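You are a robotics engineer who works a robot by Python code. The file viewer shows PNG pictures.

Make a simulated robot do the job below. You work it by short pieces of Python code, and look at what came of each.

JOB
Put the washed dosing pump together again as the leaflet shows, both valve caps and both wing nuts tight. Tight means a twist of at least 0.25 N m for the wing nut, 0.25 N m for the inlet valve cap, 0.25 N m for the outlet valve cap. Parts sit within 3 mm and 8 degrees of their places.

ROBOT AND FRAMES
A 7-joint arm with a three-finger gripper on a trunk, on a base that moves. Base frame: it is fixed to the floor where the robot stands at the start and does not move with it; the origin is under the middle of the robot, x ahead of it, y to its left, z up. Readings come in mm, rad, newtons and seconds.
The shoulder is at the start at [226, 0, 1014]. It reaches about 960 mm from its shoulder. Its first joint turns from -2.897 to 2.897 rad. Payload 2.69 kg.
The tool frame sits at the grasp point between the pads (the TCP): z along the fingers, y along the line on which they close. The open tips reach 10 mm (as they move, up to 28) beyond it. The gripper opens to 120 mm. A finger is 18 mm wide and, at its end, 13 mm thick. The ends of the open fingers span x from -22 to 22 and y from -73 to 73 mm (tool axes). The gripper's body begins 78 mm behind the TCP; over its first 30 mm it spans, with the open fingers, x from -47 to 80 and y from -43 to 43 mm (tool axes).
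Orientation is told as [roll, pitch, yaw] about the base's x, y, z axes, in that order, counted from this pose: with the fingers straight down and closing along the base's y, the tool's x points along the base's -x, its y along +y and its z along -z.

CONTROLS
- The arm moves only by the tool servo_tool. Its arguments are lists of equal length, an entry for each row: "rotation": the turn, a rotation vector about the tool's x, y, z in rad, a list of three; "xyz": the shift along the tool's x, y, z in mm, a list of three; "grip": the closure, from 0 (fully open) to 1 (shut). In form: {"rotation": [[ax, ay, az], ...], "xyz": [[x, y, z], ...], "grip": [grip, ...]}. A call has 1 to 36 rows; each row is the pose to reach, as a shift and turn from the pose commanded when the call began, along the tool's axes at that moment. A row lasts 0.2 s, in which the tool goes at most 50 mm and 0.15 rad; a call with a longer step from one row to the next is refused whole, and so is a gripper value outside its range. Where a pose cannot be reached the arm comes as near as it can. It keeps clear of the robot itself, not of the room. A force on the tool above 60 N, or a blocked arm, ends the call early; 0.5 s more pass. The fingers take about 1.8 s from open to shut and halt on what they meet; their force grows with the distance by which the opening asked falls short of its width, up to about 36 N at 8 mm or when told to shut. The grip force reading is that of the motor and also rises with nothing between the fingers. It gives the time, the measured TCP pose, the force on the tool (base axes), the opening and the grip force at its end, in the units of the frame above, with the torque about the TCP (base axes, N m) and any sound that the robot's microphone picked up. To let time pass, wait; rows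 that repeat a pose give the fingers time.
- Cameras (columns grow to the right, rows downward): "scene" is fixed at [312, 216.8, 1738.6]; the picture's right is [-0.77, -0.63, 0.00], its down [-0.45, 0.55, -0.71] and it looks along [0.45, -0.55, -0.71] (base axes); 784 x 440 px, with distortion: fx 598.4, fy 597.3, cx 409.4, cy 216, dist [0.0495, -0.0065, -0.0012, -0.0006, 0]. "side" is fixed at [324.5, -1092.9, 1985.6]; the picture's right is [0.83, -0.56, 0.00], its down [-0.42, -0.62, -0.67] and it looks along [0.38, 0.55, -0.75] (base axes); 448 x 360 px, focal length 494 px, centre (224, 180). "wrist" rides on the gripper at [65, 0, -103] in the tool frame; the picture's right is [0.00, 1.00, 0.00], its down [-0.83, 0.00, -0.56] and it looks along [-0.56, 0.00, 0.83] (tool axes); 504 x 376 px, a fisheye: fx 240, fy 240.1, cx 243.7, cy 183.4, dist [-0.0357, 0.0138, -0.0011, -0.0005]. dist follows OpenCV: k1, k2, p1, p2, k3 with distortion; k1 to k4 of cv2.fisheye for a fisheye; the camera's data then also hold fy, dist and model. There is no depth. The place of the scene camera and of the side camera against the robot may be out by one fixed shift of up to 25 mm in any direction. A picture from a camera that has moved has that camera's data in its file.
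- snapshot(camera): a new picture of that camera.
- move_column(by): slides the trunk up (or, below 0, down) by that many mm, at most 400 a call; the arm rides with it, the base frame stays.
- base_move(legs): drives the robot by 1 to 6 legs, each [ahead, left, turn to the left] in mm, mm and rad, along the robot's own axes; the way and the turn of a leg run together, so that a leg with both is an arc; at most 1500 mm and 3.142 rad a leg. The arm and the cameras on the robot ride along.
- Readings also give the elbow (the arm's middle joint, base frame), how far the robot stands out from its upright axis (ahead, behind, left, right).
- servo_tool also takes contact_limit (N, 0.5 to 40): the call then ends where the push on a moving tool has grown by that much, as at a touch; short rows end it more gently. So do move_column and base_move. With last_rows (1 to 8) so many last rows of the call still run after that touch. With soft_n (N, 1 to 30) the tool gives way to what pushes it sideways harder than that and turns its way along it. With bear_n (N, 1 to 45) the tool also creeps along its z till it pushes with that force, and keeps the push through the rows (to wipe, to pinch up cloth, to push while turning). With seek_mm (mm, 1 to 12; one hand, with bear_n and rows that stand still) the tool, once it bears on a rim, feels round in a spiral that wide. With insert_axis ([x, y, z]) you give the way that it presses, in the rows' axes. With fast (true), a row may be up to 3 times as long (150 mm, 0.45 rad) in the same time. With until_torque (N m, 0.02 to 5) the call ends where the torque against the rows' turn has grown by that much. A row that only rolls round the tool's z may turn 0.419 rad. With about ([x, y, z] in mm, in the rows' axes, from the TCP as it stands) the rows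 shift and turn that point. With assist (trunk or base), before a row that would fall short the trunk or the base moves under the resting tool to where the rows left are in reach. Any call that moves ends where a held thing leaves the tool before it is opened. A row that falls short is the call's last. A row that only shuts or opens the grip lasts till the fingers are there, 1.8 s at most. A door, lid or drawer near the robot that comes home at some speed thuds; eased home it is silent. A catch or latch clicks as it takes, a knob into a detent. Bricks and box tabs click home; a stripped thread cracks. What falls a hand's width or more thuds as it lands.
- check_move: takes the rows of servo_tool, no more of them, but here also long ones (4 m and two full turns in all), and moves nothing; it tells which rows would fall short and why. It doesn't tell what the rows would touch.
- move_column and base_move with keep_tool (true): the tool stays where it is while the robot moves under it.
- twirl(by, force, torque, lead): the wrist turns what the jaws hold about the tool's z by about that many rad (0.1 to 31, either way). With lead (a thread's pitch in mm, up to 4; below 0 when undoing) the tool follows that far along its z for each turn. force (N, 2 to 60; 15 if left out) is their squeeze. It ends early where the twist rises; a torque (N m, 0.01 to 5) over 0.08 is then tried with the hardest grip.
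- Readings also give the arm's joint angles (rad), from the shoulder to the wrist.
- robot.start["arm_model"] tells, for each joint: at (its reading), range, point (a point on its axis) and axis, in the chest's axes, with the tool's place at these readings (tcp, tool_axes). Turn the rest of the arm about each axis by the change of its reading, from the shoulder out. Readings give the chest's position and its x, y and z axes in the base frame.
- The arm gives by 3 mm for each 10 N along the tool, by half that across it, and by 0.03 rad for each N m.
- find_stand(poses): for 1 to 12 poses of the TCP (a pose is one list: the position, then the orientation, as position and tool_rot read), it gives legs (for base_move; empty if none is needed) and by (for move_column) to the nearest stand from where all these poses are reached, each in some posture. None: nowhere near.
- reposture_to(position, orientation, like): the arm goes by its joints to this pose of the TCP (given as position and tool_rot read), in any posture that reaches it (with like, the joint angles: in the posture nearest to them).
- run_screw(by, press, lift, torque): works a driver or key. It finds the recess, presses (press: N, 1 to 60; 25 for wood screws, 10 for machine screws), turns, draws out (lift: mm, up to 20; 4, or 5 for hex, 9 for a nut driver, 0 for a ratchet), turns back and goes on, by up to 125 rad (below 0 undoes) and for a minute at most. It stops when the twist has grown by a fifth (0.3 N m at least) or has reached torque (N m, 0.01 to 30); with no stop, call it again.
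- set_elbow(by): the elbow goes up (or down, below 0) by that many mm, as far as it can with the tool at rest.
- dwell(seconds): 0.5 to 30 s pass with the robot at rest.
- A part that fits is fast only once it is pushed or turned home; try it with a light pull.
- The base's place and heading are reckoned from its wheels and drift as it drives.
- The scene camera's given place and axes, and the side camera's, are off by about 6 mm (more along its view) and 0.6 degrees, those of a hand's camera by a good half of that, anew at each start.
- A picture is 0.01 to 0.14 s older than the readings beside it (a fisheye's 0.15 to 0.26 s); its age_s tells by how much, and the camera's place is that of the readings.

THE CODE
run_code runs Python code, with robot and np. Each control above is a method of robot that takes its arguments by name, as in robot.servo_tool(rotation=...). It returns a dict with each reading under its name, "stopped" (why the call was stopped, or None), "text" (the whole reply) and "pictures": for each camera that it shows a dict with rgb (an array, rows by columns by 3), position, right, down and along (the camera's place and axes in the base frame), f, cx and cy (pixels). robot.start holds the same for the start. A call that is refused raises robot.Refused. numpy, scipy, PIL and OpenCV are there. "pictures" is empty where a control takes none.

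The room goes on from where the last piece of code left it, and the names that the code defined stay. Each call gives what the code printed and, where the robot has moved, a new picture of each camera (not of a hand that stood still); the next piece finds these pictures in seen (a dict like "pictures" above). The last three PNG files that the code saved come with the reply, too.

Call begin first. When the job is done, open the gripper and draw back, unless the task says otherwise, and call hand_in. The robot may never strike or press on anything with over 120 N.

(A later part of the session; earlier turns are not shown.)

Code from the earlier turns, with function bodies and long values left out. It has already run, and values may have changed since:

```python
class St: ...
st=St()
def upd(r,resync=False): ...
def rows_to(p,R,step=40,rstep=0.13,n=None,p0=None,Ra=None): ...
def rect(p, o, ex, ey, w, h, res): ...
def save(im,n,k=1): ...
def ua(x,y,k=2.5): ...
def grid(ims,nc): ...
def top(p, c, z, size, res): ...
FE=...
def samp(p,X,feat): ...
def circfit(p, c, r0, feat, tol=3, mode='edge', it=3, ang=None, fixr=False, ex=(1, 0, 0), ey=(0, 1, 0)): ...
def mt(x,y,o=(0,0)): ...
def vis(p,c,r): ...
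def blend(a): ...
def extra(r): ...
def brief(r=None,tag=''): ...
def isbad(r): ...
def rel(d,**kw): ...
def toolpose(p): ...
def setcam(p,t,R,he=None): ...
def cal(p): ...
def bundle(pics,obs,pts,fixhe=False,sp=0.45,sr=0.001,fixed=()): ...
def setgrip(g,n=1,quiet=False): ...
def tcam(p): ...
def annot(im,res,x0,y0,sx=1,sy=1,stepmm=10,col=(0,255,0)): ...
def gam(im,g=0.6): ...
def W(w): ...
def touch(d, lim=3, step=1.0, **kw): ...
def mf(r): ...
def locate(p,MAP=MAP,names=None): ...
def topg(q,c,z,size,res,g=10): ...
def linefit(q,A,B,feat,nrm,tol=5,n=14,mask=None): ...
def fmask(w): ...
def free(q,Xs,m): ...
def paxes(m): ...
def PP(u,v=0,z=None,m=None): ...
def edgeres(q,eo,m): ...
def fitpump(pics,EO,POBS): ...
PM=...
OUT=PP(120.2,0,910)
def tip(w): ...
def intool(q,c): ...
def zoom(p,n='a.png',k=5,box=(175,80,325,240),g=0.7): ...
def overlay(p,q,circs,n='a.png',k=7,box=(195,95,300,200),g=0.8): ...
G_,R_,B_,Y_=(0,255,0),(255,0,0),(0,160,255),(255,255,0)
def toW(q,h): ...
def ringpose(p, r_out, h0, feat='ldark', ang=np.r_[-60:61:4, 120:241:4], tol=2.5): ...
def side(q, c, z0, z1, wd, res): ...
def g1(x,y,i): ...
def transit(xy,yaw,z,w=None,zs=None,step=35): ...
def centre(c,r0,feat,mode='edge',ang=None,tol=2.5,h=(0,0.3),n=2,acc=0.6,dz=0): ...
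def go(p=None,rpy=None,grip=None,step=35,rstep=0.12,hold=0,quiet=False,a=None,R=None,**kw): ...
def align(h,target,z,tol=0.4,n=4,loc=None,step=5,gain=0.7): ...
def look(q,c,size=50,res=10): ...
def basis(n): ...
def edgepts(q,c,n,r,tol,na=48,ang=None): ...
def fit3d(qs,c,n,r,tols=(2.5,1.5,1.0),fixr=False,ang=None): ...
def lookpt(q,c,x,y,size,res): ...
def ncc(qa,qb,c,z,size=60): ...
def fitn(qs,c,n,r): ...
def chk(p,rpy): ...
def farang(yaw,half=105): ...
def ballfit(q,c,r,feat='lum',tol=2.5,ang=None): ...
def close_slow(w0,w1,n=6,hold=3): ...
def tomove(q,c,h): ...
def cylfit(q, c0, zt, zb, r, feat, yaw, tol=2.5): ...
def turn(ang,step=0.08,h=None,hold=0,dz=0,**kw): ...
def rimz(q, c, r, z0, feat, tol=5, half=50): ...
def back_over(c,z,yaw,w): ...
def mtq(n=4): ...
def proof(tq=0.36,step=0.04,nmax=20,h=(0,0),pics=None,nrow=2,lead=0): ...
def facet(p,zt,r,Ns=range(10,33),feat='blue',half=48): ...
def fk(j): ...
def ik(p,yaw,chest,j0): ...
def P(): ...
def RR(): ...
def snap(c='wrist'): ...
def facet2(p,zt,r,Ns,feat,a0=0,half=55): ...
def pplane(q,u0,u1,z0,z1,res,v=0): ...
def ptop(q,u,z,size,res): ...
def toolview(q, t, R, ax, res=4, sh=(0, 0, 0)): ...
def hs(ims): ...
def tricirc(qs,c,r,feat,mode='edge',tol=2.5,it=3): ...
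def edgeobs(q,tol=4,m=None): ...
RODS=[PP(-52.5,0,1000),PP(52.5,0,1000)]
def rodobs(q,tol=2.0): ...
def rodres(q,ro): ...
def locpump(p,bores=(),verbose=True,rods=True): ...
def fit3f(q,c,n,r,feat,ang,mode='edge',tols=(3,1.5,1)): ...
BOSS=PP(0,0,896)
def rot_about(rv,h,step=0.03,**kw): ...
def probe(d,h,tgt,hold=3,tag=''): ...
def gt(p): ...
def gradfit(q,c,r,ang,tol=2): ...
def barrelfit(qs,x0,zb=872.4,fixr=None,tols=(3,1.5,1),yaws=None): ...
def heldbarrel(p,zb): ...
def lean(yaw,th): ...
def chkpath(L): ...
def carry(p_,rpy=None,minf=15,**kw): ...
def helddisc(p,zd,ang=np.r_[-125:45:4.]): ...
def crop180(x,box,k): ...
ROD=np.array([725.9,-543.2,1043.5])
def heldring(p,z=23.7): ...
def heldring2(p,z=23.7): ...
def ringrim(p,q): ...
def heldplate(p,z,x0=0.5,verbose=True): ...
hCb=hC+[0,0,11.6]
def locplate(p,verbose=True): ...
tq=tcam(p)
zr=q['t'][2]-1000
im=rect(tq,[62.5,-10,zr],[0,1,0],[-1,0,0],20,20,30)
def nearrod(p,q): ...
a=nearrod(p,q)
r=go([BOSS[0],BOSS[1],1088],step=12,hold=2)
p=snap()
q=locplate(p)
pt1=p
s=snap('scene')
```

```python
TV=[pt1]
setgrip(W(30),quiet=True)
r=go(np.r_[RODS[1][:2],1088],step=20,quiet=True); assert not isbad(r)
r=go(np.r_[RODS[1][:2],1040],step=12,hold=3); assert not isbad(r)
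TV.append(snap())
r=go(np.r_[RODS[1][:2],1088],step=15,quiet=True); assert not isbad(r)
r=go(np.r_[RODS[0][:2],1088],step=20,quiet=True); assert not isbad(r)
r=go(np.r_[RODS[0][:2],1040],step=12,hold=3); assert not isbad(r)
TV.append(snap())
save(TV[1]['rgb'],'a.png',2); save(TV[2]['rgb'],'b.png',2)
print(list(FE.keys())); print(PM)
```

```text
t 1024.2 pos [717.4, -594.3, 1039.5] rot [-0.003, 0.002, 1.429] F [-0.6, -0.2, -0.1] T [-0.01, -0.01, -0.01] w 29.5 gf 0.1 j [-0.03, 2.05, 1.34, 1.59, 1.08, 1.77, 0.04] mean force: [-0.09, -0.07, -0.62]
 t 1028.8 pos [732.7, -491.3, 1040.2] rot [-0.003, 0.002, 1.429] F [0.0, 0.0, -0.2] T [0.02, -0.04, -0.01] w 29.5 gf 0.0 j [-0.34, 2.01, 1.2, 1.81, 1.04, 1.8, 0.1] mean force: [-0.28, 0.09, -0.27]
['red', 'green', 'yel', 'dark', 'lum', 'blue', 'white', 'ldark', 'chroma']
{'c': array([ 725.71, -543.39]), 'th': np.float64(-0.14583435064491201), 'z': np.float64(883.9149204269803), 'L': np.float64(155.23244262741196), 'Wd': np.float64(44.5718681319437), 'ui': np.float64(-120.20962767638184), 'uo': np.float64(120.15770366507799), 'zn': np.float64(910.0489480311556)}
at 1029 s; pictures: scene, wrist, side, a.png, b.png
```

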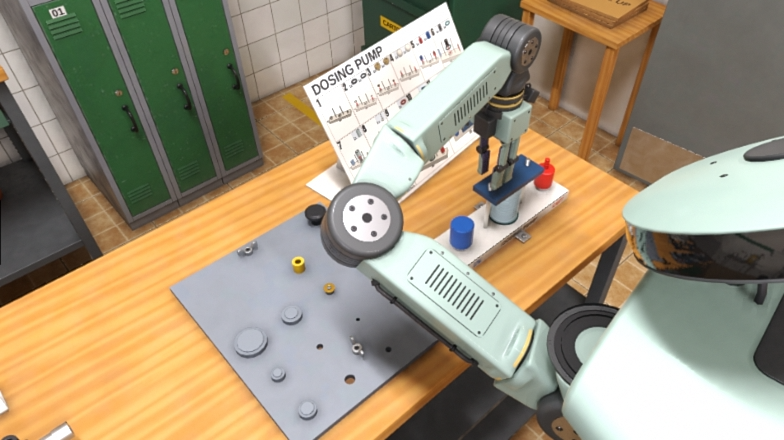

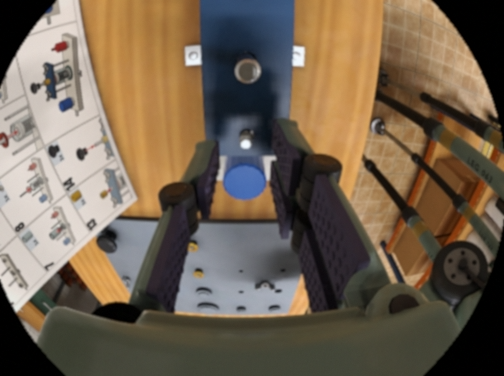

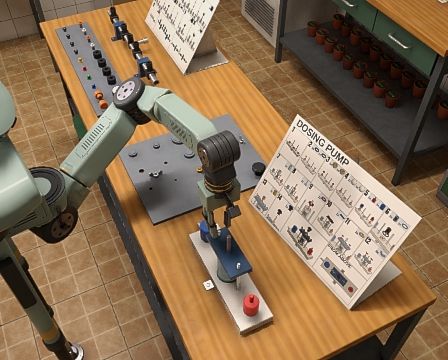

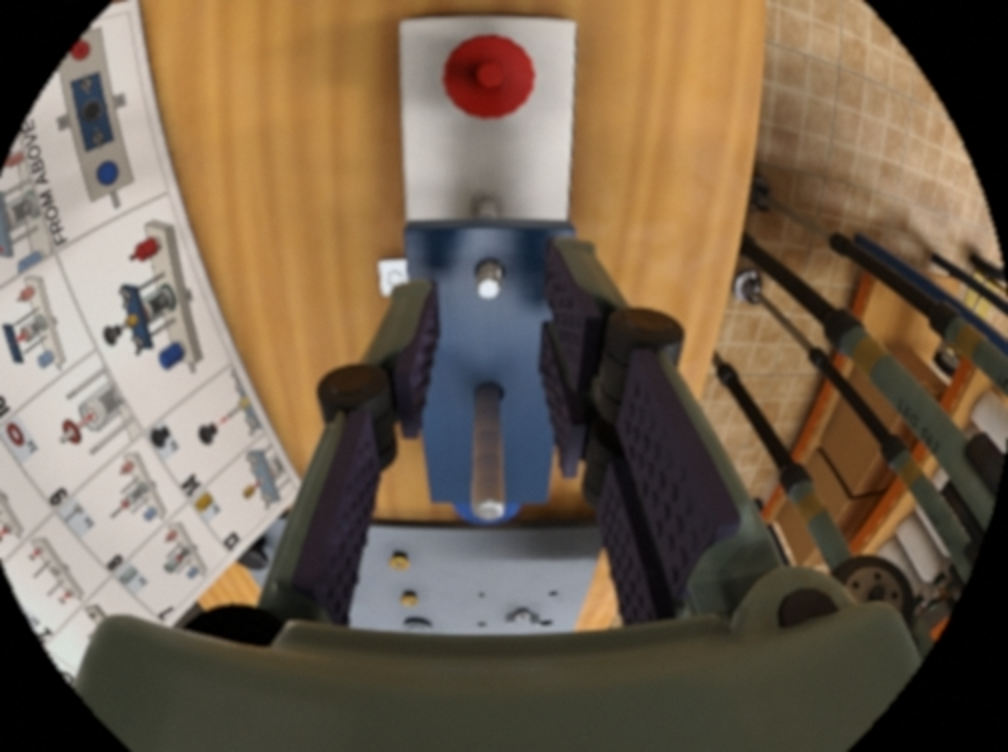

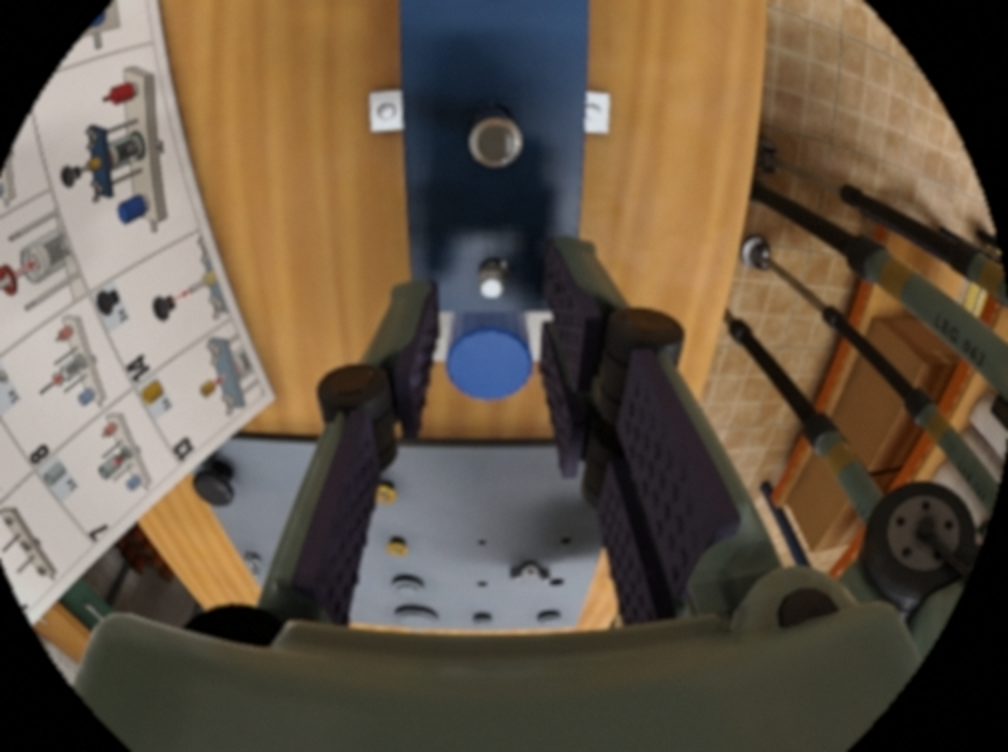

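```python
def lm(p,k):
    tq=tcam(p); q=cal(p); Z=q['t'][2]
    if k==0:
        c=intool(q,ROD); a=gradfit(tq,c,4.85,np.r_[0:360:6.],tol=2.0); return a[0],a[1]
    c=intool(q,np.r_[OUT[:2],942]); a=circfit(tq,c,19,'red',tol=3); return a[0],a[1]
def rodtop(p,k):
    tq=tcam(p); q=cal(p); c=intool(q,RODS[k]); a=circfit(tq,c,2.9,'lum',tol=1.5); return a
LMO={}
ims=[]
for k,p in ((1,TV[1]),(0,TV[2])):
    l=lm(p,k); t=rodtop(p,k); LMO[k]=t[0]-l[0]; print(k,'lm',l,'rod',t,'off',LMO[k], 'pose pred',intool(cal(p),RODS[k]))
    tq=tcam(p); im=rect(tq,t[0]+[15,-12,0],[0,1,0],[-1,0,0],24,27,20); ims.append(annot(gam(im,0.8),20,t[0][1]-12,t[0][0]+15,1,-1,2))
save(np.hstack(ims),'a.png')
save(np.hstack([overlay(TV[1],tcam(TV[1]),[(lm(TV[1],1)[0],lm(TV[1],1)[1],G_)],None,k=7,box=(210,5,280,95)),overlay(TV[2],tcam(TV[2]),[(lm(TV[2],0)[0],4.85,G_)],None,k=7,box=(210,25,280,115))]),'b.png')
```

```text
1 lm (array([68.23,  0.18, 97.57]), np.float64(17.70936620509579)) rod (array([ 0.26, -0.18, 39.53]), np.float64(3.171526007066274), 0.0975702798132072) off [-67.96  -0.36 -58.04] pose pred [ 0.7  -0.56 39.53]
0 lm (array([51.85,  0.73, -2.99]), np.float64(0.28951154836353465)) rod (array([-0.06,  0.77, 40.47]), np.float64(3.2311475541240204), 0.0035755238558028424) off [-51.92   0.04  43.46] pose pred [-0.58  0.84 40.47]
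at 1029 s; pictures: a.png, b.png
```

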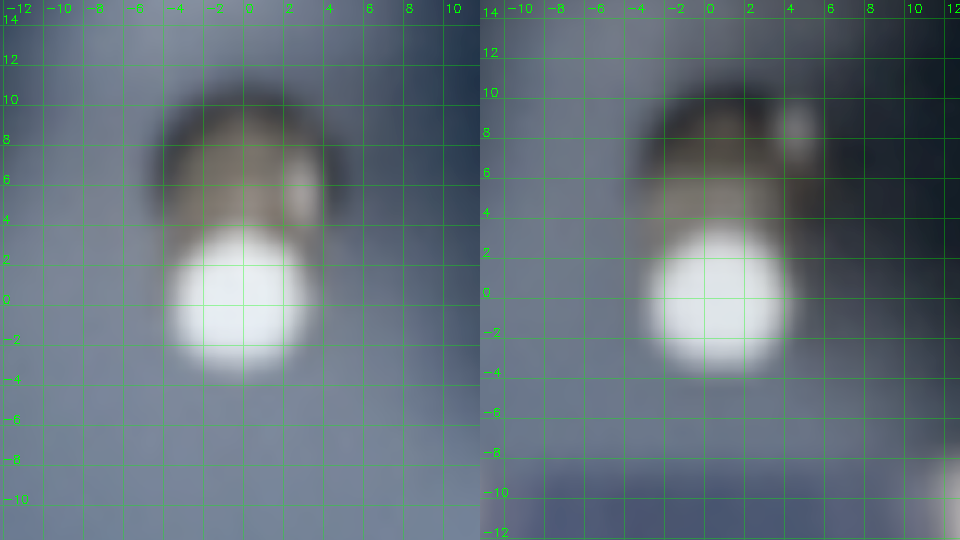

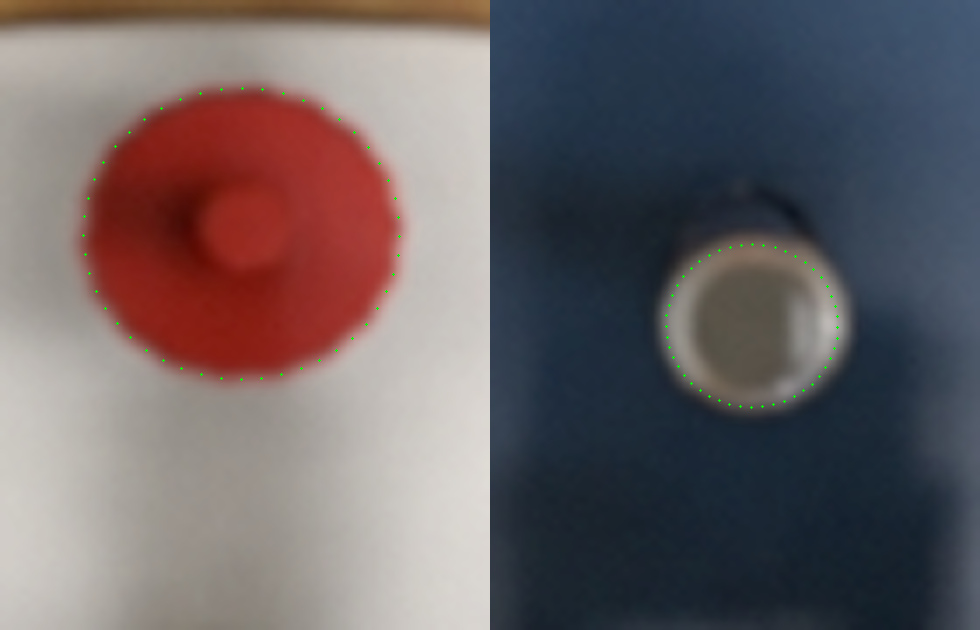

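```python
FE['warm']=lambda a:(a[...,0]-a[...,2])+0.3*a[...,1]
def lm(p,k):
    tq=tcam(p); q=cal(p)
    if k==0:
        c=intool(q,ROD); a=circfit(tq,c,5.2,'warm',tol=2.0); return a[0],a[1]
    c=intool(q,np.r_[OUT[:2],942]); a=circfit(tq,c,17.7,'red',tol=3); return a[0],a[1]
for k,p in ((1,TV[1]),(0,TV[2])):
    l=lm(p,k); t=rodtop(p,k); LMO[k]=t[0]-l[0]; print(k,l,LMO[k])
r=go([st.cp[0]+10,st.cp[1]+25,1050],step=15,quiet=True); assert not isbad(r)
r=go([820,-330,1030],step=30,quiet=True); assert not isbad(r)
r=go([851.2,-273.7,975],[0,0,1.425],step=25,quiet=True); assert not isbad(r)
r=go([851.2,-273.7,926],step=15,hold=3); assert not isbad(r)
p=snap(); q=cal(p)
for z in (884,885.5,887): print(circfit(q,[851.2,-273.7,z],10,'yel',tol=3,ang=farang(1.425,100)), circfit(q,[851.2,-273.7,z],4.5,'yel',tol=2,mode='inner'))
zoom(p,'a.png',10,(205,105,290,185),0.9)
```

```text
1 (array([68.23,  0.18, 97.57]), np.float64(17.70936618607647)) [-67.96  -0.36 -58.04]
0 (array([52.  ,  0.9 , -2.99]), np.float64(5.251524205801621)) [-52.07  -0.13  43.46]
 t 1034.3 pos [850.6, -273.4, 926.6] rot [-0.002, 0.002, 1.429] F [-0.8, 0.3, -0.4] T [0.01, 0.0, -0.02] w 29.5 gf 0.1 j [-0.87, 1.8, 1.34, 1.91, 1.28, 1.7, 0.63] mean force: [-0.16, -0.24, -0.3]
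(array([ 850.98, -274.18,  884.  ]), np.float64(10.007400025256977), 0.01550696545205632) (array([ 851.12, -274.32,  884.  ]), np.float64(3.922938061366296), 0.09999669894833874)
(array([ 850.9 , -274.84,  885.5 ]), np.float64(9.90098472058289), 0.01373141473728623) (array([ 851.04, -274.97,  885.5 ]), np.float64(3.8820450453431654), 0.09254040960036947)
(array([ 850.82, -275.5 ,  887.  ]), np.float64(9.799262988548552), 0.015507836368485073) (array([ 850.95, -275.63,  887.  ]), np.float64(3.8338344509371423), 0.09628055306366856)
at 1034 s; pictures: scene, wrist, side, a.png
```

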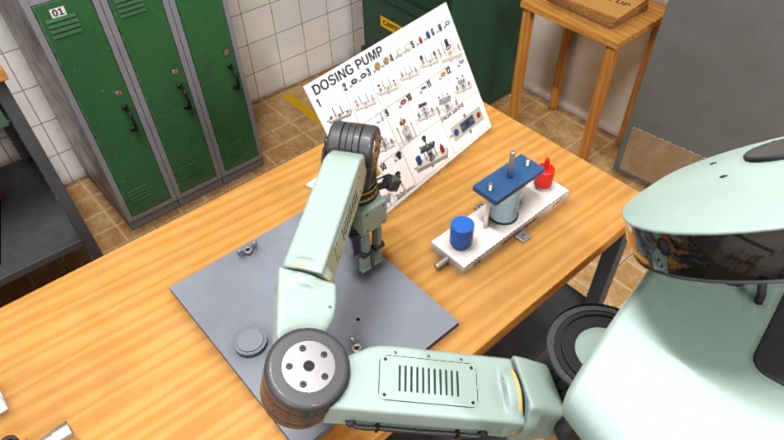

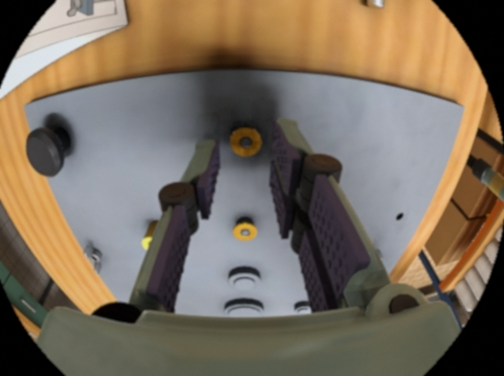

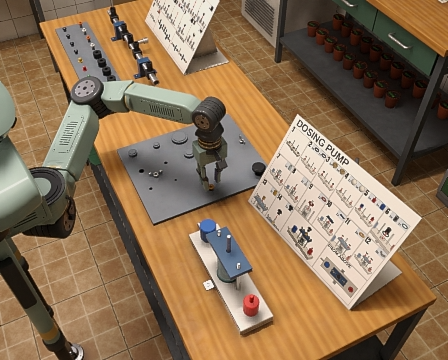

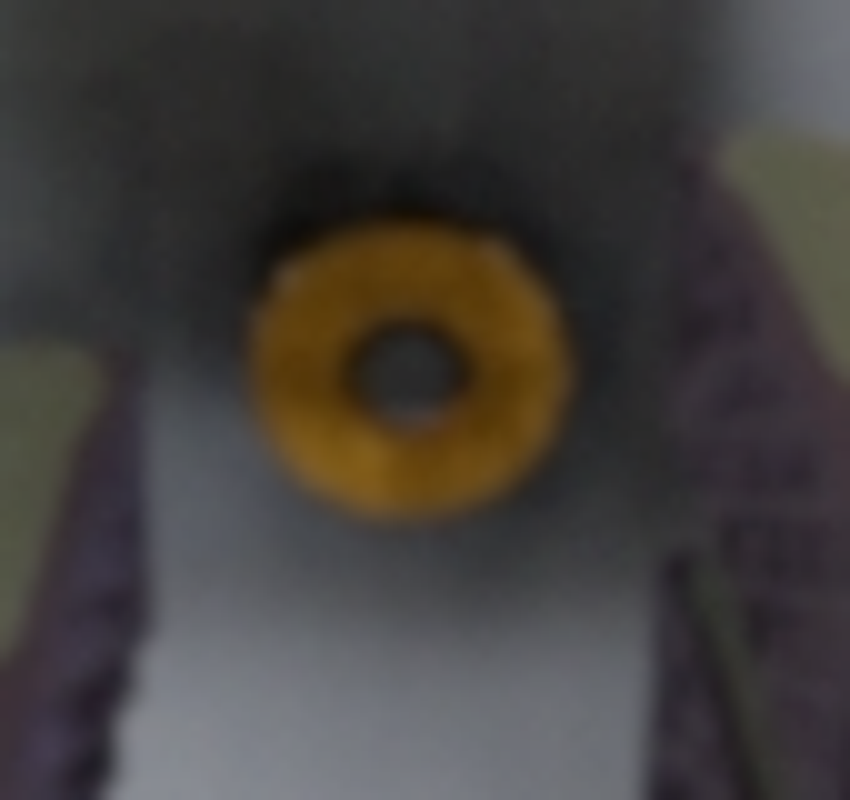

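```python
def pickwasher(c):
    c=np.array(c,float)
    p,q,cc=centre(c,9.9,'yel',ang=farang(1.425,100),h=(0.2,0.8),n=1,acc=0.7)
    r=go([st.cp[0],st.cp[1],909.7],step=4,hold=3,a=0,grip=W(27),contact_limit=3)
    for i in range(3):
        p=snap(); q=cal(p); cc,rr,e=circfit(q,cc,9.9,'yel',tol=2,ang=farang(1.425,100)); t=intool(q,cc); print(cc,rr,t)
        d=np.array([t[0]-0.2,t[1]-0.8,0])
        if np.linalg.norm(d)<0.8 or i==2: break
        rel(q['Rt']@d*0.8,hold=2,a=0,quiet=True)
    setgrip(W(22)); setgrip(W(15.5),n=2)
    p=snap(); heldwasher(p,t[2])
    r=rel([0,0,12],step=3,hold=2)
    p=snap(); h=heldwasher(p,t[2]); zoom(p,'a.png',10,(205,110,290,190),0.9)
    return h
def heldwasher(p,z):
    tq=tcam(p); a=circfit(tq,[0.2,0.8,z],9.9,'yel',tol=2,ang=np.r_[-50:51:4.,125:236:4.]); b=circfit(tq,a[0],4,'yel',tol=1.5,mode='inner'); print('washer outer',a[0].round(2),round(a[1],2),'hole',b[0].round(2),round(b[1],2)); return b[0]
hW=pickwasher([850.9,-274.6,885])
```

```text
part [ 850.9  -274.63  885.  ] 9.96 0.01 in tool [ 0.94  0.85 40.98]
  part [ 850.02 -274.23  885.  ] 9.81 0.09 in tool [ 0.8   0.72 40.51]
 t 1036.8 pos [849.8, -273.5, 911.5] rot [-0.003, 0.002, 1.429] F [0.3, 0.0, -0.7] T [0.0, 0.01, 0.0] w 26.8 gf 0.0 j [-0.87, 1.78, 1.36, 1.93, 1.3, 1.68, 0.62] mean force: [0.17, -0.04, -0.11]
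[ 851.11 -272.75  885.  ] 9.979656032854873 [-0.35 -0.17 26.18]
[ 851.14 -273.09  885.  ] 10.005289898178619 [ 0.12  1.44 25.82]
 t 1038.5 pos [851.8, -273.3, 910.4] rot [-0.003, 0.002, 1.429] F [0.0, 0.3, -0.6] T [0.01, 0.01, 0.0] w 21.6 gf 0.2 j [-0.87, 1.78, 1.37, 1.93, 1.3, 1.68, 0.62] mean force: [0.23, -0.22, 0.1]
 t 1039.3 pos [850.6, -272.7, 911.2] rot [-0.003, 0.002, 1.429] F [0.6, 0.2, 2.8] T [0.0, 0.01, 0.04] w 15.4 gf 0.0 j [-0.87, 1.78, 1.36, 1.92, 1.3, 1.68, 0.62] mean force: [0.0, 0.07, 1.33]
washer outer [ 0.88  1.2  25.82] 10.1 hole [ 1.07  1.26 25.82] 3.67
 t 1040.8 pos [850.6, -273.5, 922.0] rot [-0.003, 0.002, 1.429] F [0.6, -0.3, -1.0] T [0.01, 0.01, -0.03] w 15.4 gf 0.0 j [-0.87, 1.8, 1.35, 1.92, 1.28, 1.7, 0.63] mean force: [-0.13, 0.27, -0.18]
washer outer [ 4.8   0.76 25.82] 9.8 hole [ 5.29  0.83 25.82] 3.46
at 1041 s; pictures: scene, wrist, side, a.png
```

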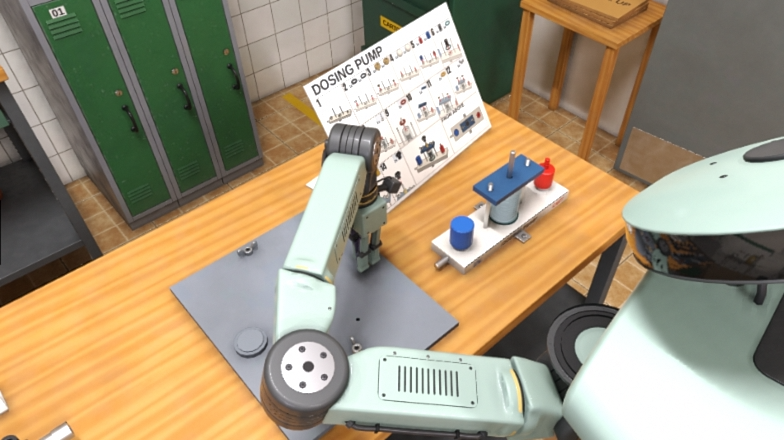

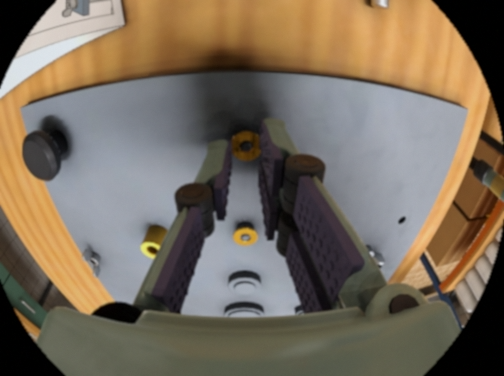

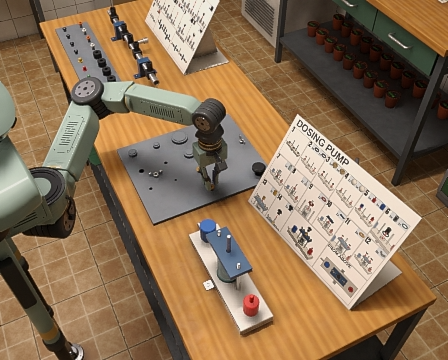

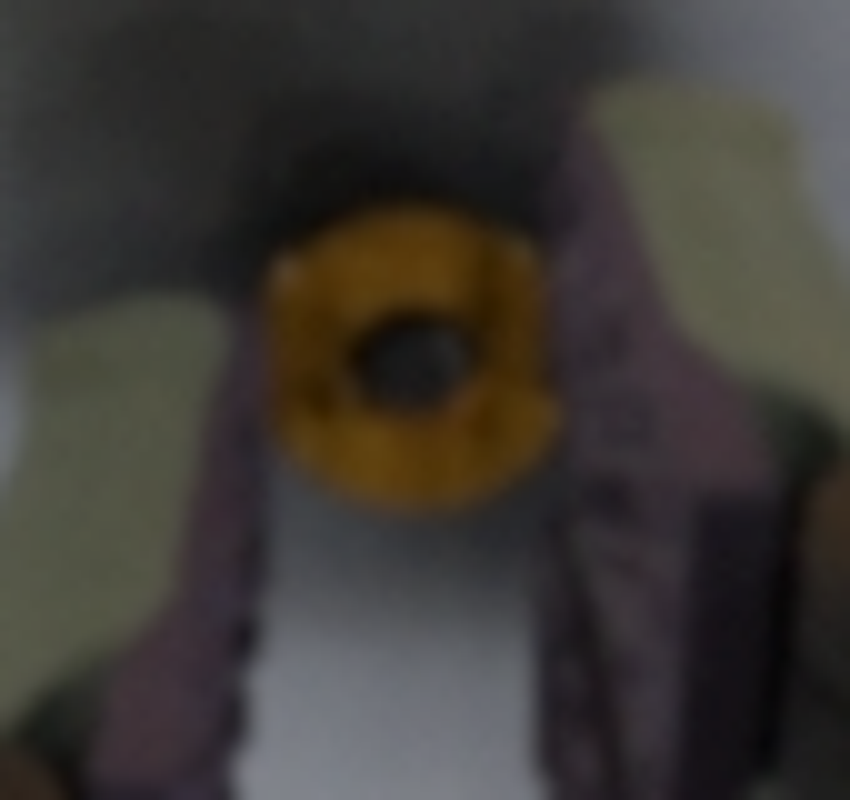

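```python
def pickwasher(c,zg=907.2):
    c=np.array(c,float)
    setgrip(W(28),quiet=True)
    p,q,cc=centre(c,9.9,'yel',ang=farang(1.425,100),h=(0.2,0.8),n=1,acc=0.7)
    r=go([st.cp[0],st.cp[1],zg],step=4,hold=3,a=0,contact_limit=3); assert not isbad(r)
    for i in range(3):
        p=snap(); q=cal(p); cc,rr,e=circfit(q,cc,9.9,'yel',tol=2,ang=farang(1.425,100)); t=intool(q,cc); print(cc,rr,t)
        d=np.array([t[0]-0.2,t[1]-0.8,0])
        if np.linalg.norm(d)<0.8 or i==2: break
        rel(q['Rt']@d*0.7,hold=2,a=0,quiet=True)
    setgrip(W(22)); r=setgrip(W(15.5),n=2)
    p=snap(); heldwasher(p,t[2])
    assert r['gripper_force']>4
    r=rel([0,0,12],step=3,hold=2)
    p=snap(); h=heldwasher(p,t[2]); zoom(p,'a.png',10,(205,110,290,190),0.9)
    return h
hW=pickwasher([850.9,-273.8,884])
```

```text
part [ 850.53 -273.18  884.  ] 9.98 0.01 in tool [-0.35  1.2  37.79]
 t 1043.2 pos [850.4, -273.1, 907.7] rot [-0.002, 0.002, 1.429] F [0.1, 0.5, 0.1] T [0.01, 0.0, 0.01] w 27.7 gf 0.1 j [-0.87, 1.78, 1.37, 1.93, 1.31, 1.68, 0.62] mean force: [-0.21, 0.05, -0.04]
[ 850.2  -273.21  884.  ] 10.04114986832156 [-0.45  1.71 23.33]
[ 850.12 -273.3   884.  ] 10.054013832428478 [-0.34  1.87 23.43]
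[ 850.41 -273.44  884.  ] 10.040108855651992 [ 1.01  0.98 22.37]
 t 1045.2 pos [850.8, -272.2, 905.7] rot [-0.003, 0.002, 1.429] F [-0.5, -0.5, 0.2] T [-0.01, 0.0, 0.04] w 21.7 gf 0.0 j [-0.87, 1.78, 1.37, 1.93, 1.31, 1.68, 0.62] mean force: [-0.21, 0.11, -0.19]
 t 1046.2 pos [850.8, -272.2, 905.6] rot [-0.003, 0.002, 1.429] F [-0.2, 0.0, -0.1] T [0.01, 0.02, 0.01] w 18.8 gf 10.4 j [-0.87, 1.78, 1.37, 1.93, 1.31, 1.68, 0.62] mean force: [-0.15, -0.01, 0.18]
washer outer [ 1.05  1.25 22.37] 10.18 hole [ 1.36  1.04 22.37] 3.61
 t 1047.7 pos [850.4, -272.5, 918.2] rot [-0.002, 0.002, 1.429] F [-0.1, -0.7, 0.5] T [-0.03, -0.02, 0.02] w 18.8 gf 9.6 j [-0.87, 1.79, 1.35, 1.92, 1.29, 1.69, 0.63] mean force: [-0.35, -0.39, 0.39]
washer outer [ 1.37  1.16 22.37] 10.12 hole [ 1.33  1.11 22.37] 3.85
at 1048 s; pictures: scene, wrist, side, a.png
```

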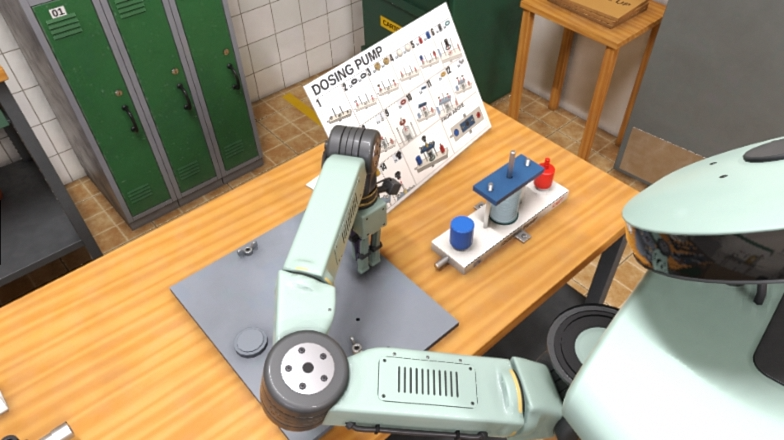

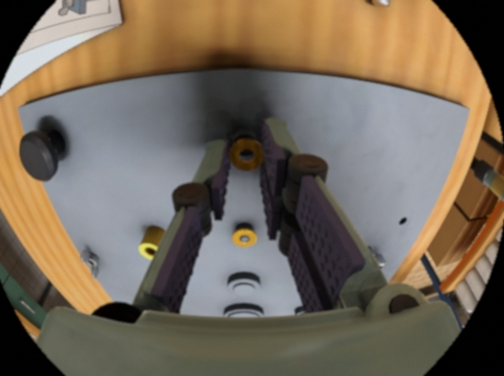

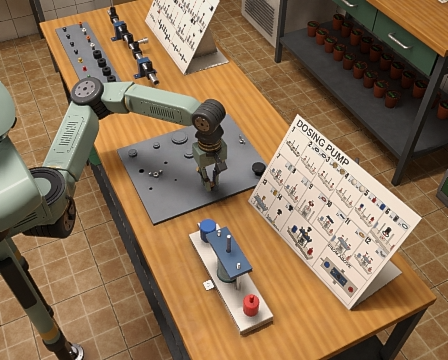

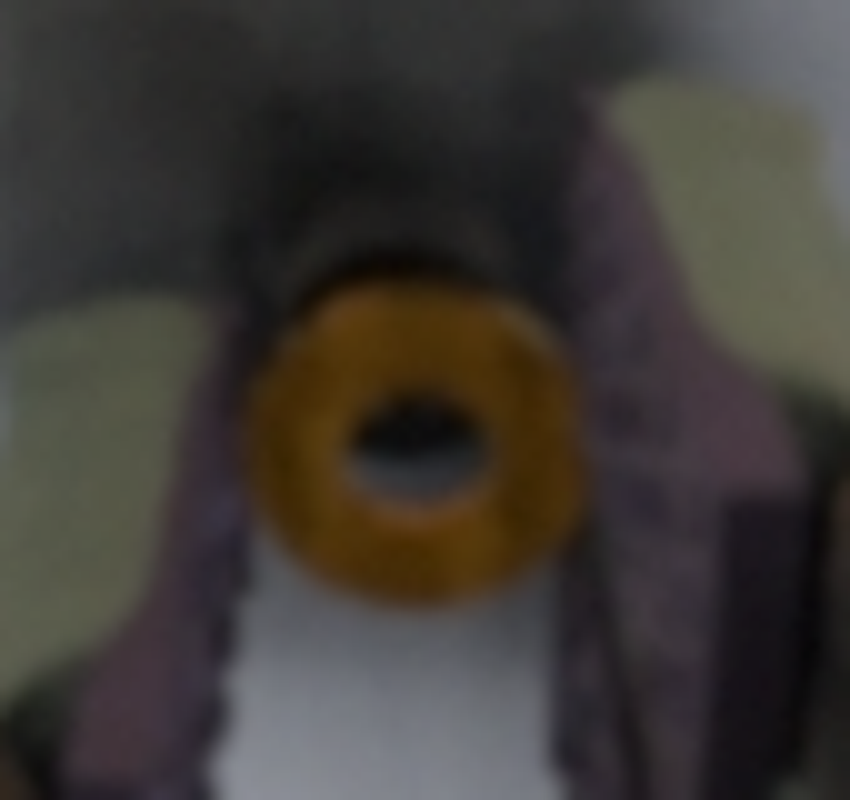

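```python
hW=np.array([1.3,1.1,22.6])
def rodintool(p,k):
    l=lm(p,k); return l[0]+LMO[k]
def alignrod(h,k,ztcp,tol=0.3,n=4):
    for i in range(n+1):
        p=snap(); q=cal(p); t=rodintool(p,k); d=np.array([t[0]-h[0],t[1]-h[1],0]); dz=ztcp-q['t'][2]
        print('  rod - part (tool xy)',d[:2].round(2),'tcp z',q['t'][2].round(1))
        if (np.linalg.norm(d)<tol and abs(dz)<1.3) or i==n: break
        assert np.linalg.norm(d)<6
        g=0.65 if np.linalg.norm(d)<1.5 else 0.9
        r=rel(q['Rt']@d*g+[0,0,dz if abs(dz)>=1.3 else 0],step=4,hold=2,a=0,quiet=True); assert not isbad(r)
    return p,q
carry([845,-290,960],step=12,minf=5)
carry([825,-400,1000],step=20,minf=5)
carry(PP(52.5,80,1040),step=20,minf=5)
carry(PP(52.5,0,1040)-st.cR@np.array([1.3,1.1,0]),step=12,minf=5,hold=3)
p,q=alignrod(hW,1,1028.5)
heldwasher(p,22.6)
tq=tcam(p); t=rodintool(p,1)
overlay(p,tq,[(t,3,G_),(hW,4.4,R_),(hW,10.1,B_)],'a.png',k=12,box=(215,120,280,185))
```

```text
t 1048.9 pos [844.0, -289.7, 959.9] rot [-0.003, 0.0, 1.429] F [0.5, -0.3, 0.7] T [-0.01, -0.01, -0.01] w 18.8 gf 9.8 j [-0.83, 1.85, 1.29, 1.88, 1.22, 1.74, 0.6]
 t 1050.6 pos [826.4, -401.7, 1000.2] rot [-0.002, 0.0, 1.429] F [-0.3, 0.8, -0.7] T [0.02, -0.01, -0.01] w 18.8 gf 10.4 j [-0.56, 1.96, 1.29, 1.77, 1.13, 1.75, 0.42]
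 t 1053.2 pos [793.4, -606.5, 1037.9] rot [0.0, -0.003, 1.427] F [0.3, -0.9, 0.1] T [-0.01, 0.0, 0.02] w 18.8 gf 9.9 j [0.03, 2.05, 1.45, 1.34, 1.13, 1.79, 0.26]
 t 1055.3 pos [717.2, -593.2, 1038.6] rot [-0.005, 0.001, 1.427] F [0.5, 0.5, -0.4] T [0.01, 0.02, -0.01] w 18.8 gf 10.2 j [-0.03, 2.04, 1.32, 1.6, 1.08, 1.78, 0.04] mean force: [-0.15, -0.18, -0.04]
  rod - part (tool xy) [ 1.11 -0.11] tcp z 1038.6
  rod - part (tool xy) [-0.03 -0.34] tcp z 1029.3
  rod - part (tool xy) [ 0.03 -0.2 ] tcp z 1029.5
washer outer [ 0.77  0.76 22.6 ] 10.04 hole [ 0.93  1.22 22.6 ] 4.33
at 1057 s; pictures: scene, wrist, side, a.png
```

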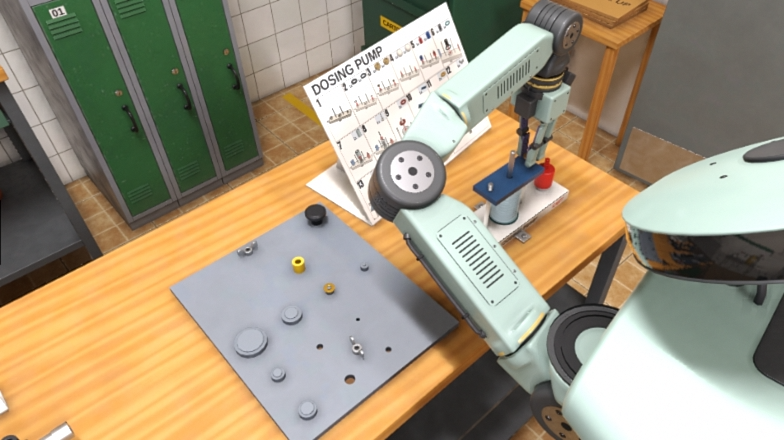

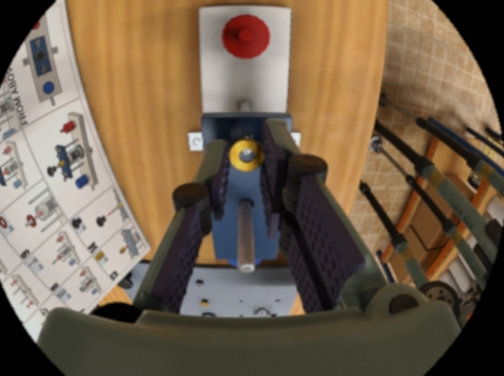

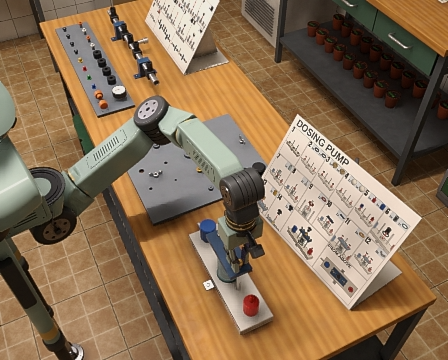

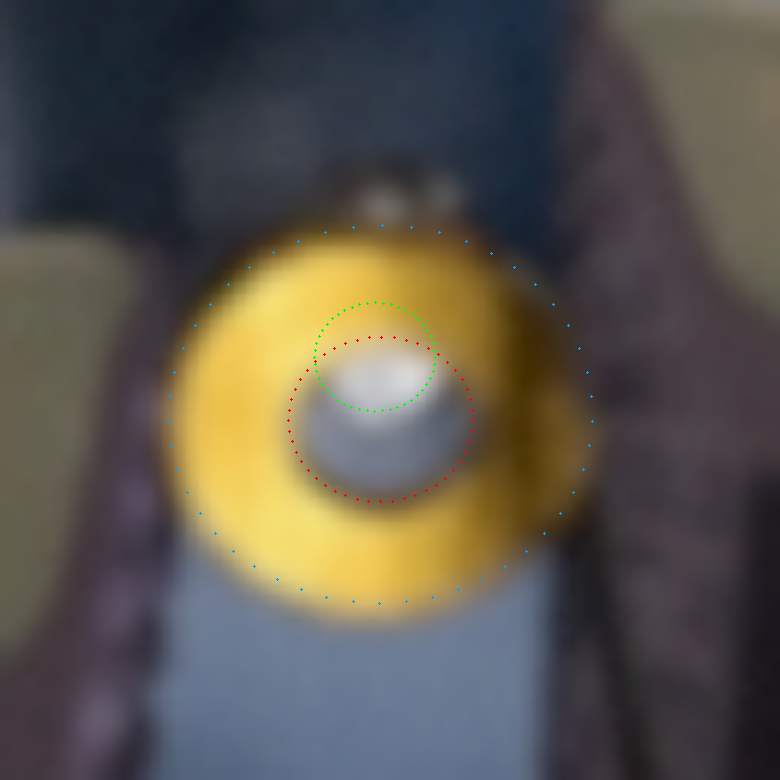

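```python
hW=np.array([0.85,1.05,22.6])
p,q=alignrod(hW,1,1028.5,tol=0.35,n=2)
r=touch([0,0,-9],lim=1.2,step=0.6,hold=2)
p=snap(); q=cal(p); t=rodintool(p,1); print(t); heldwasher(p,22.6)
overlay(p,tcam(p),[(t,3,G_),(hW,4.4,R_),(hW,10.1,B_)],'a.png',k=12,box=(215,120,280,185))
if not isbad(r):
    r=touch([0,0,-10],lim=1.5,step=0.7,hold=2)
    p=snap(); q=cal(p); t=rodintool(p,1); print(t); heldwasher(p,22.6)
    overlay(p,tcam(p),[(t,3,G_),(hW,4.4,R_),(hW,10.1,B_)],'b.png',k=12,box=(215,120,280,185))
```

```text
rod - part (tool xy) [ 0.48 -0.15] tcp z 1029.5
  rod - part (tool xy) [ 0.46 -0.18] tcp z 1029.5
  rod - part (tool xy) [-0.19  0.51] tcp z 1030.4
 t 1061.8 pos [718.8, -593.3, 1022.9] rot [-0.003, 0.001, 1.427] F [0.3, 0.1, -0.4] T [-0.03, -0.01, 0.0] w 18.8 gf 10.0 j [-0.04, 2.02, 1.34, 1.62, 1.1, 1.75, 0.04] stopped in row 14: the force on the tool changed by as much as was asked; the commanded pose now lies on the row's line, as far along as the tool got
[ 0.91  1.64 22.92]
washer outer [ 0.63  0.87 22.6 ] 10.18 hole [ 0.5   1.33 22.6 ] 4.24
at 1062 s; pictures: scene, wrist, side, a.png
```

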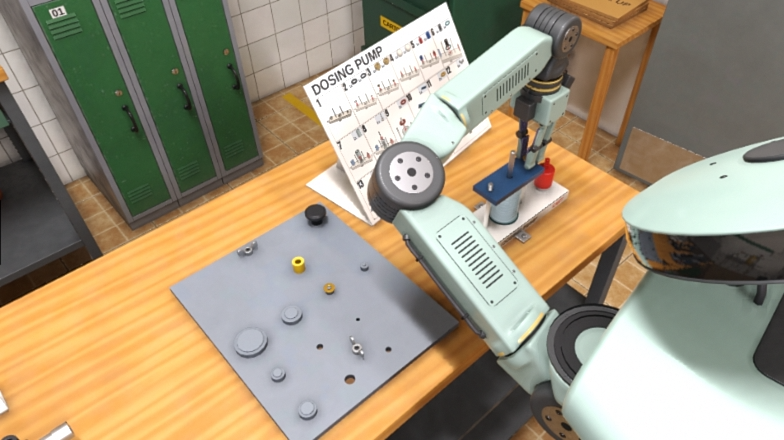

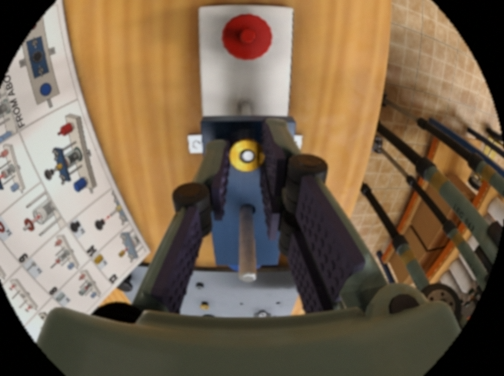

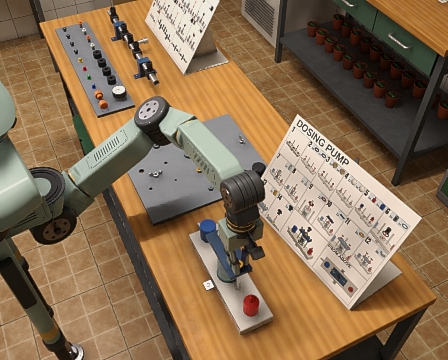

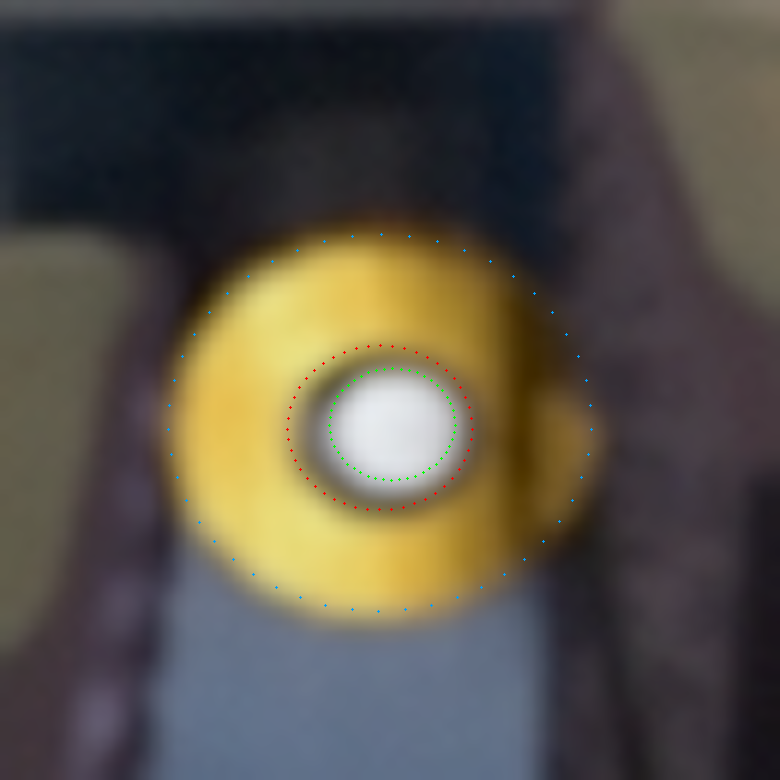

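```python
r=touch(st.cR@np.array([0,0.35,0])+[0,0,-4],lim=2.5,step=0.6,hold=2)
p=snap(); q=cal(p); t=rodintool(p,1); print(t); heldwasher(p,22.6)
overlay(p,tcam(p),[(t,3,G_),(hW,4.4,R_),(hW,10.1,B_)],'a.png',k=12,box=(215,120,280,185))
if not isbad(r):
    r=touch([0,0,-10],lim=2.5,step=0.7,hold=2)
    p=snap(); q=cal(p); t=rodintool(p,1); print(t); heldwasher(p,22.6)
    overlay(p,tcam(p),[(t,3,G_),(hW,4.4,R_),(hW,10.1,B_)],'b.png',k=12,box=(215,120,280,185))
```

```text
t 1063.8 pos [718.5, -592.9, 1019.0] rot [-0.005, 0.001, 1.427] F [-0.2, -0.3, -0.1] T [0.01, 0.03, 0.0] w 18.8 gf 9.7 j [-0.04, 2.02, 1.34, 1.63, 1.1, 1.75, 0.03] mean force: [-0.07, -0.7, 0.01]
[ 1.45  1.03 19.19]
washer outer [ 0.6   0.87 22.6 ] 10.21 hole [ 0.34  1.37 22.6 ] 4.26
 t 1067.2 pos [718.5, -594.5, 1012.6] rot [-0.003, 0.001, 1.427] F [0.3, -0.1, 0.1] T [0.03, 0.02, -0.02] w 18.8 gf 9.9 j [-0.04, 2.01, 1.35, 1.64, 1.11, 1.74, 0.02] stopped in row 15: the force on the tool changed by as much as was asked; the commanded pose now lies on the row's line, as far along as the tool got
[ 0.34  0.74 12.34]
washer outer [ 0.34  0.86 22.6 ] 10.35 hole [-1.79  1.18 22.6 ] 5.75
at 1067 s; pictures: scene, wrist, side, a.png, b.png
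```

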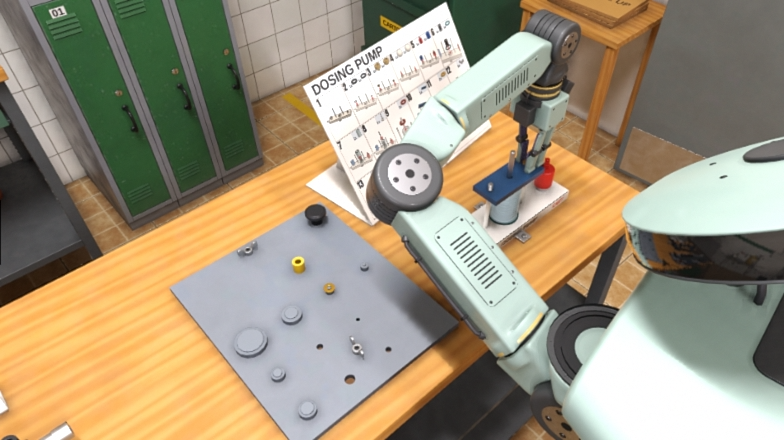

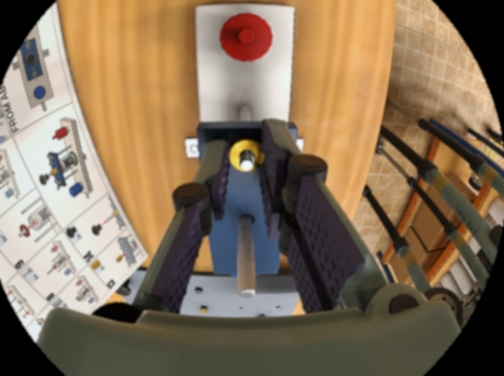

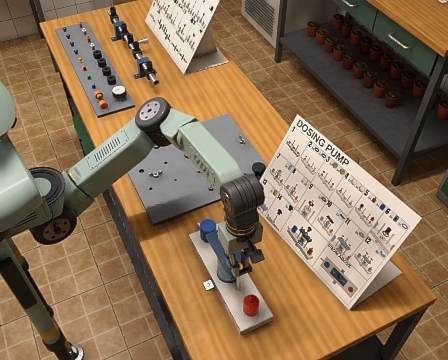

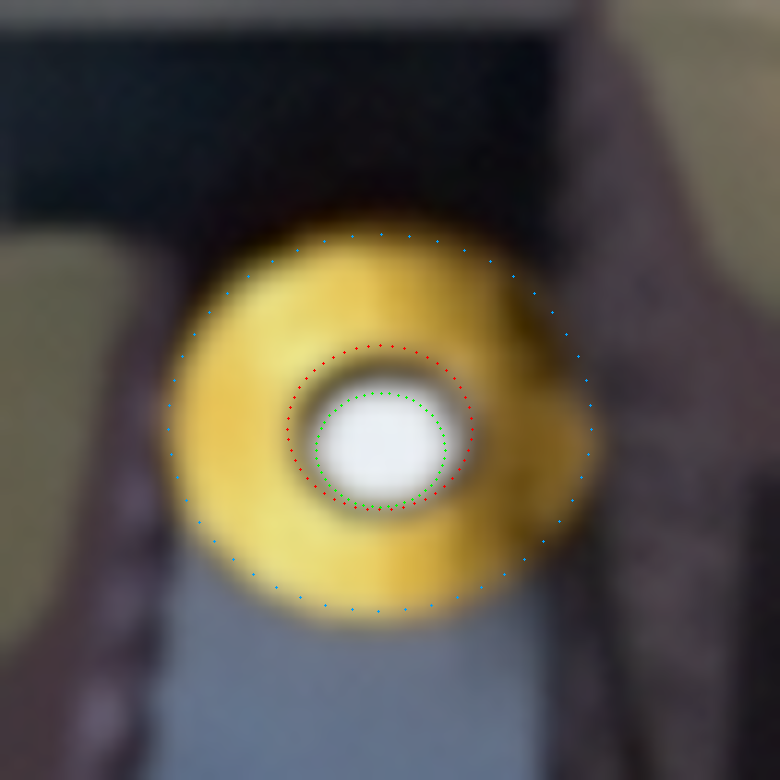

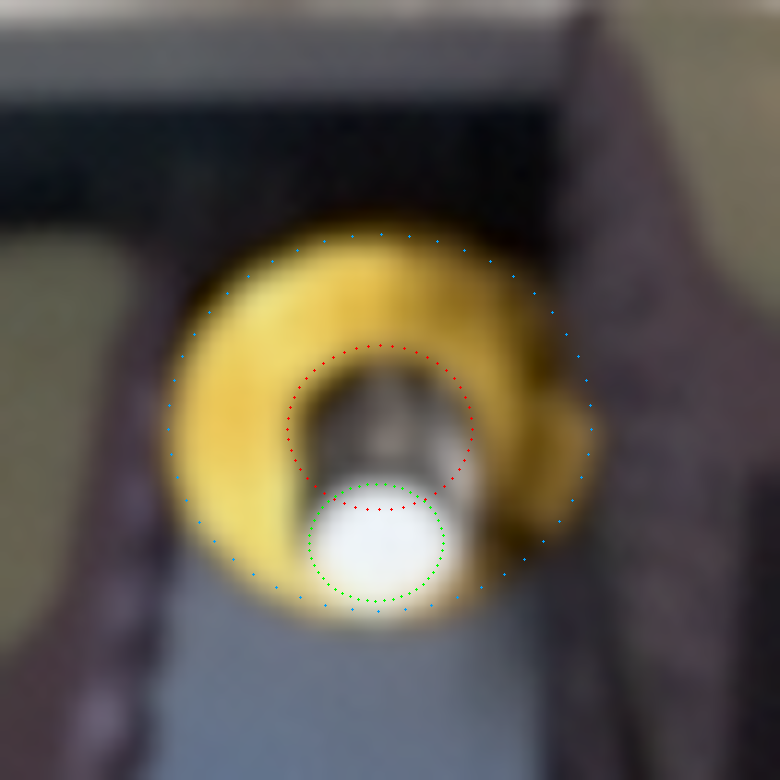

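```python
r=rel([0,0,1.2],hold=1,a=0,quiet=True)
setgrip(W(28),n=2)
r=rel([0,0,28],step=6,hold=2)
p=snap(); q=cal(p); t=rodintool(p,1); tq=tcam(p); zc=t[2]+13.6
print(t, circfit(tq,[t[0],t[1],zc],10,'yel',tol=2,ang=np.r_[-130:131:4.]))
overlay(p,tq,[(t,3,G_),([t[0],t[1],zc],10,B_)],'a.png',k=12,box=(215,110,280,175))
s=snap('scene'); save(s['rgb'][140:210,465:555],'b.png',10)
```

```text
t 1068.5 pos [717.6, -594.2, 1014.1] rot [-0.003, 0.001, 1.427] F [0.2, 0.0, -0.3] T [-0.01, -0.03, -0.02] w 28.1 gf 0.0 j [-0.04, 2.01, 1.35, 1.64, 1.11, 1.74, 0.03] mean force: [-0.17, -0.09, 0.01]
 t 1070.0 pos [718.3, -594.1, 1042.8] rot [-0.003, 0.001, 1.427] F [-0.2, -0.5, 0.6] T [0.0, 0.04, -0.01] w 28.1 gf 0.0 j [-0.03, 2.05, 1.32, 1.59, 1.08, 1.78, 0.04] mean force: [-0.15, -0.01, -0.06]
[ 1.59  0.81 42.99] (array([ 0.51,  1.09, 56.59]), np.float64(10.381689694792236), 0.07755360732977934)
at 1070 s; pictures: scene, wrist, side, a.png, b.png
```

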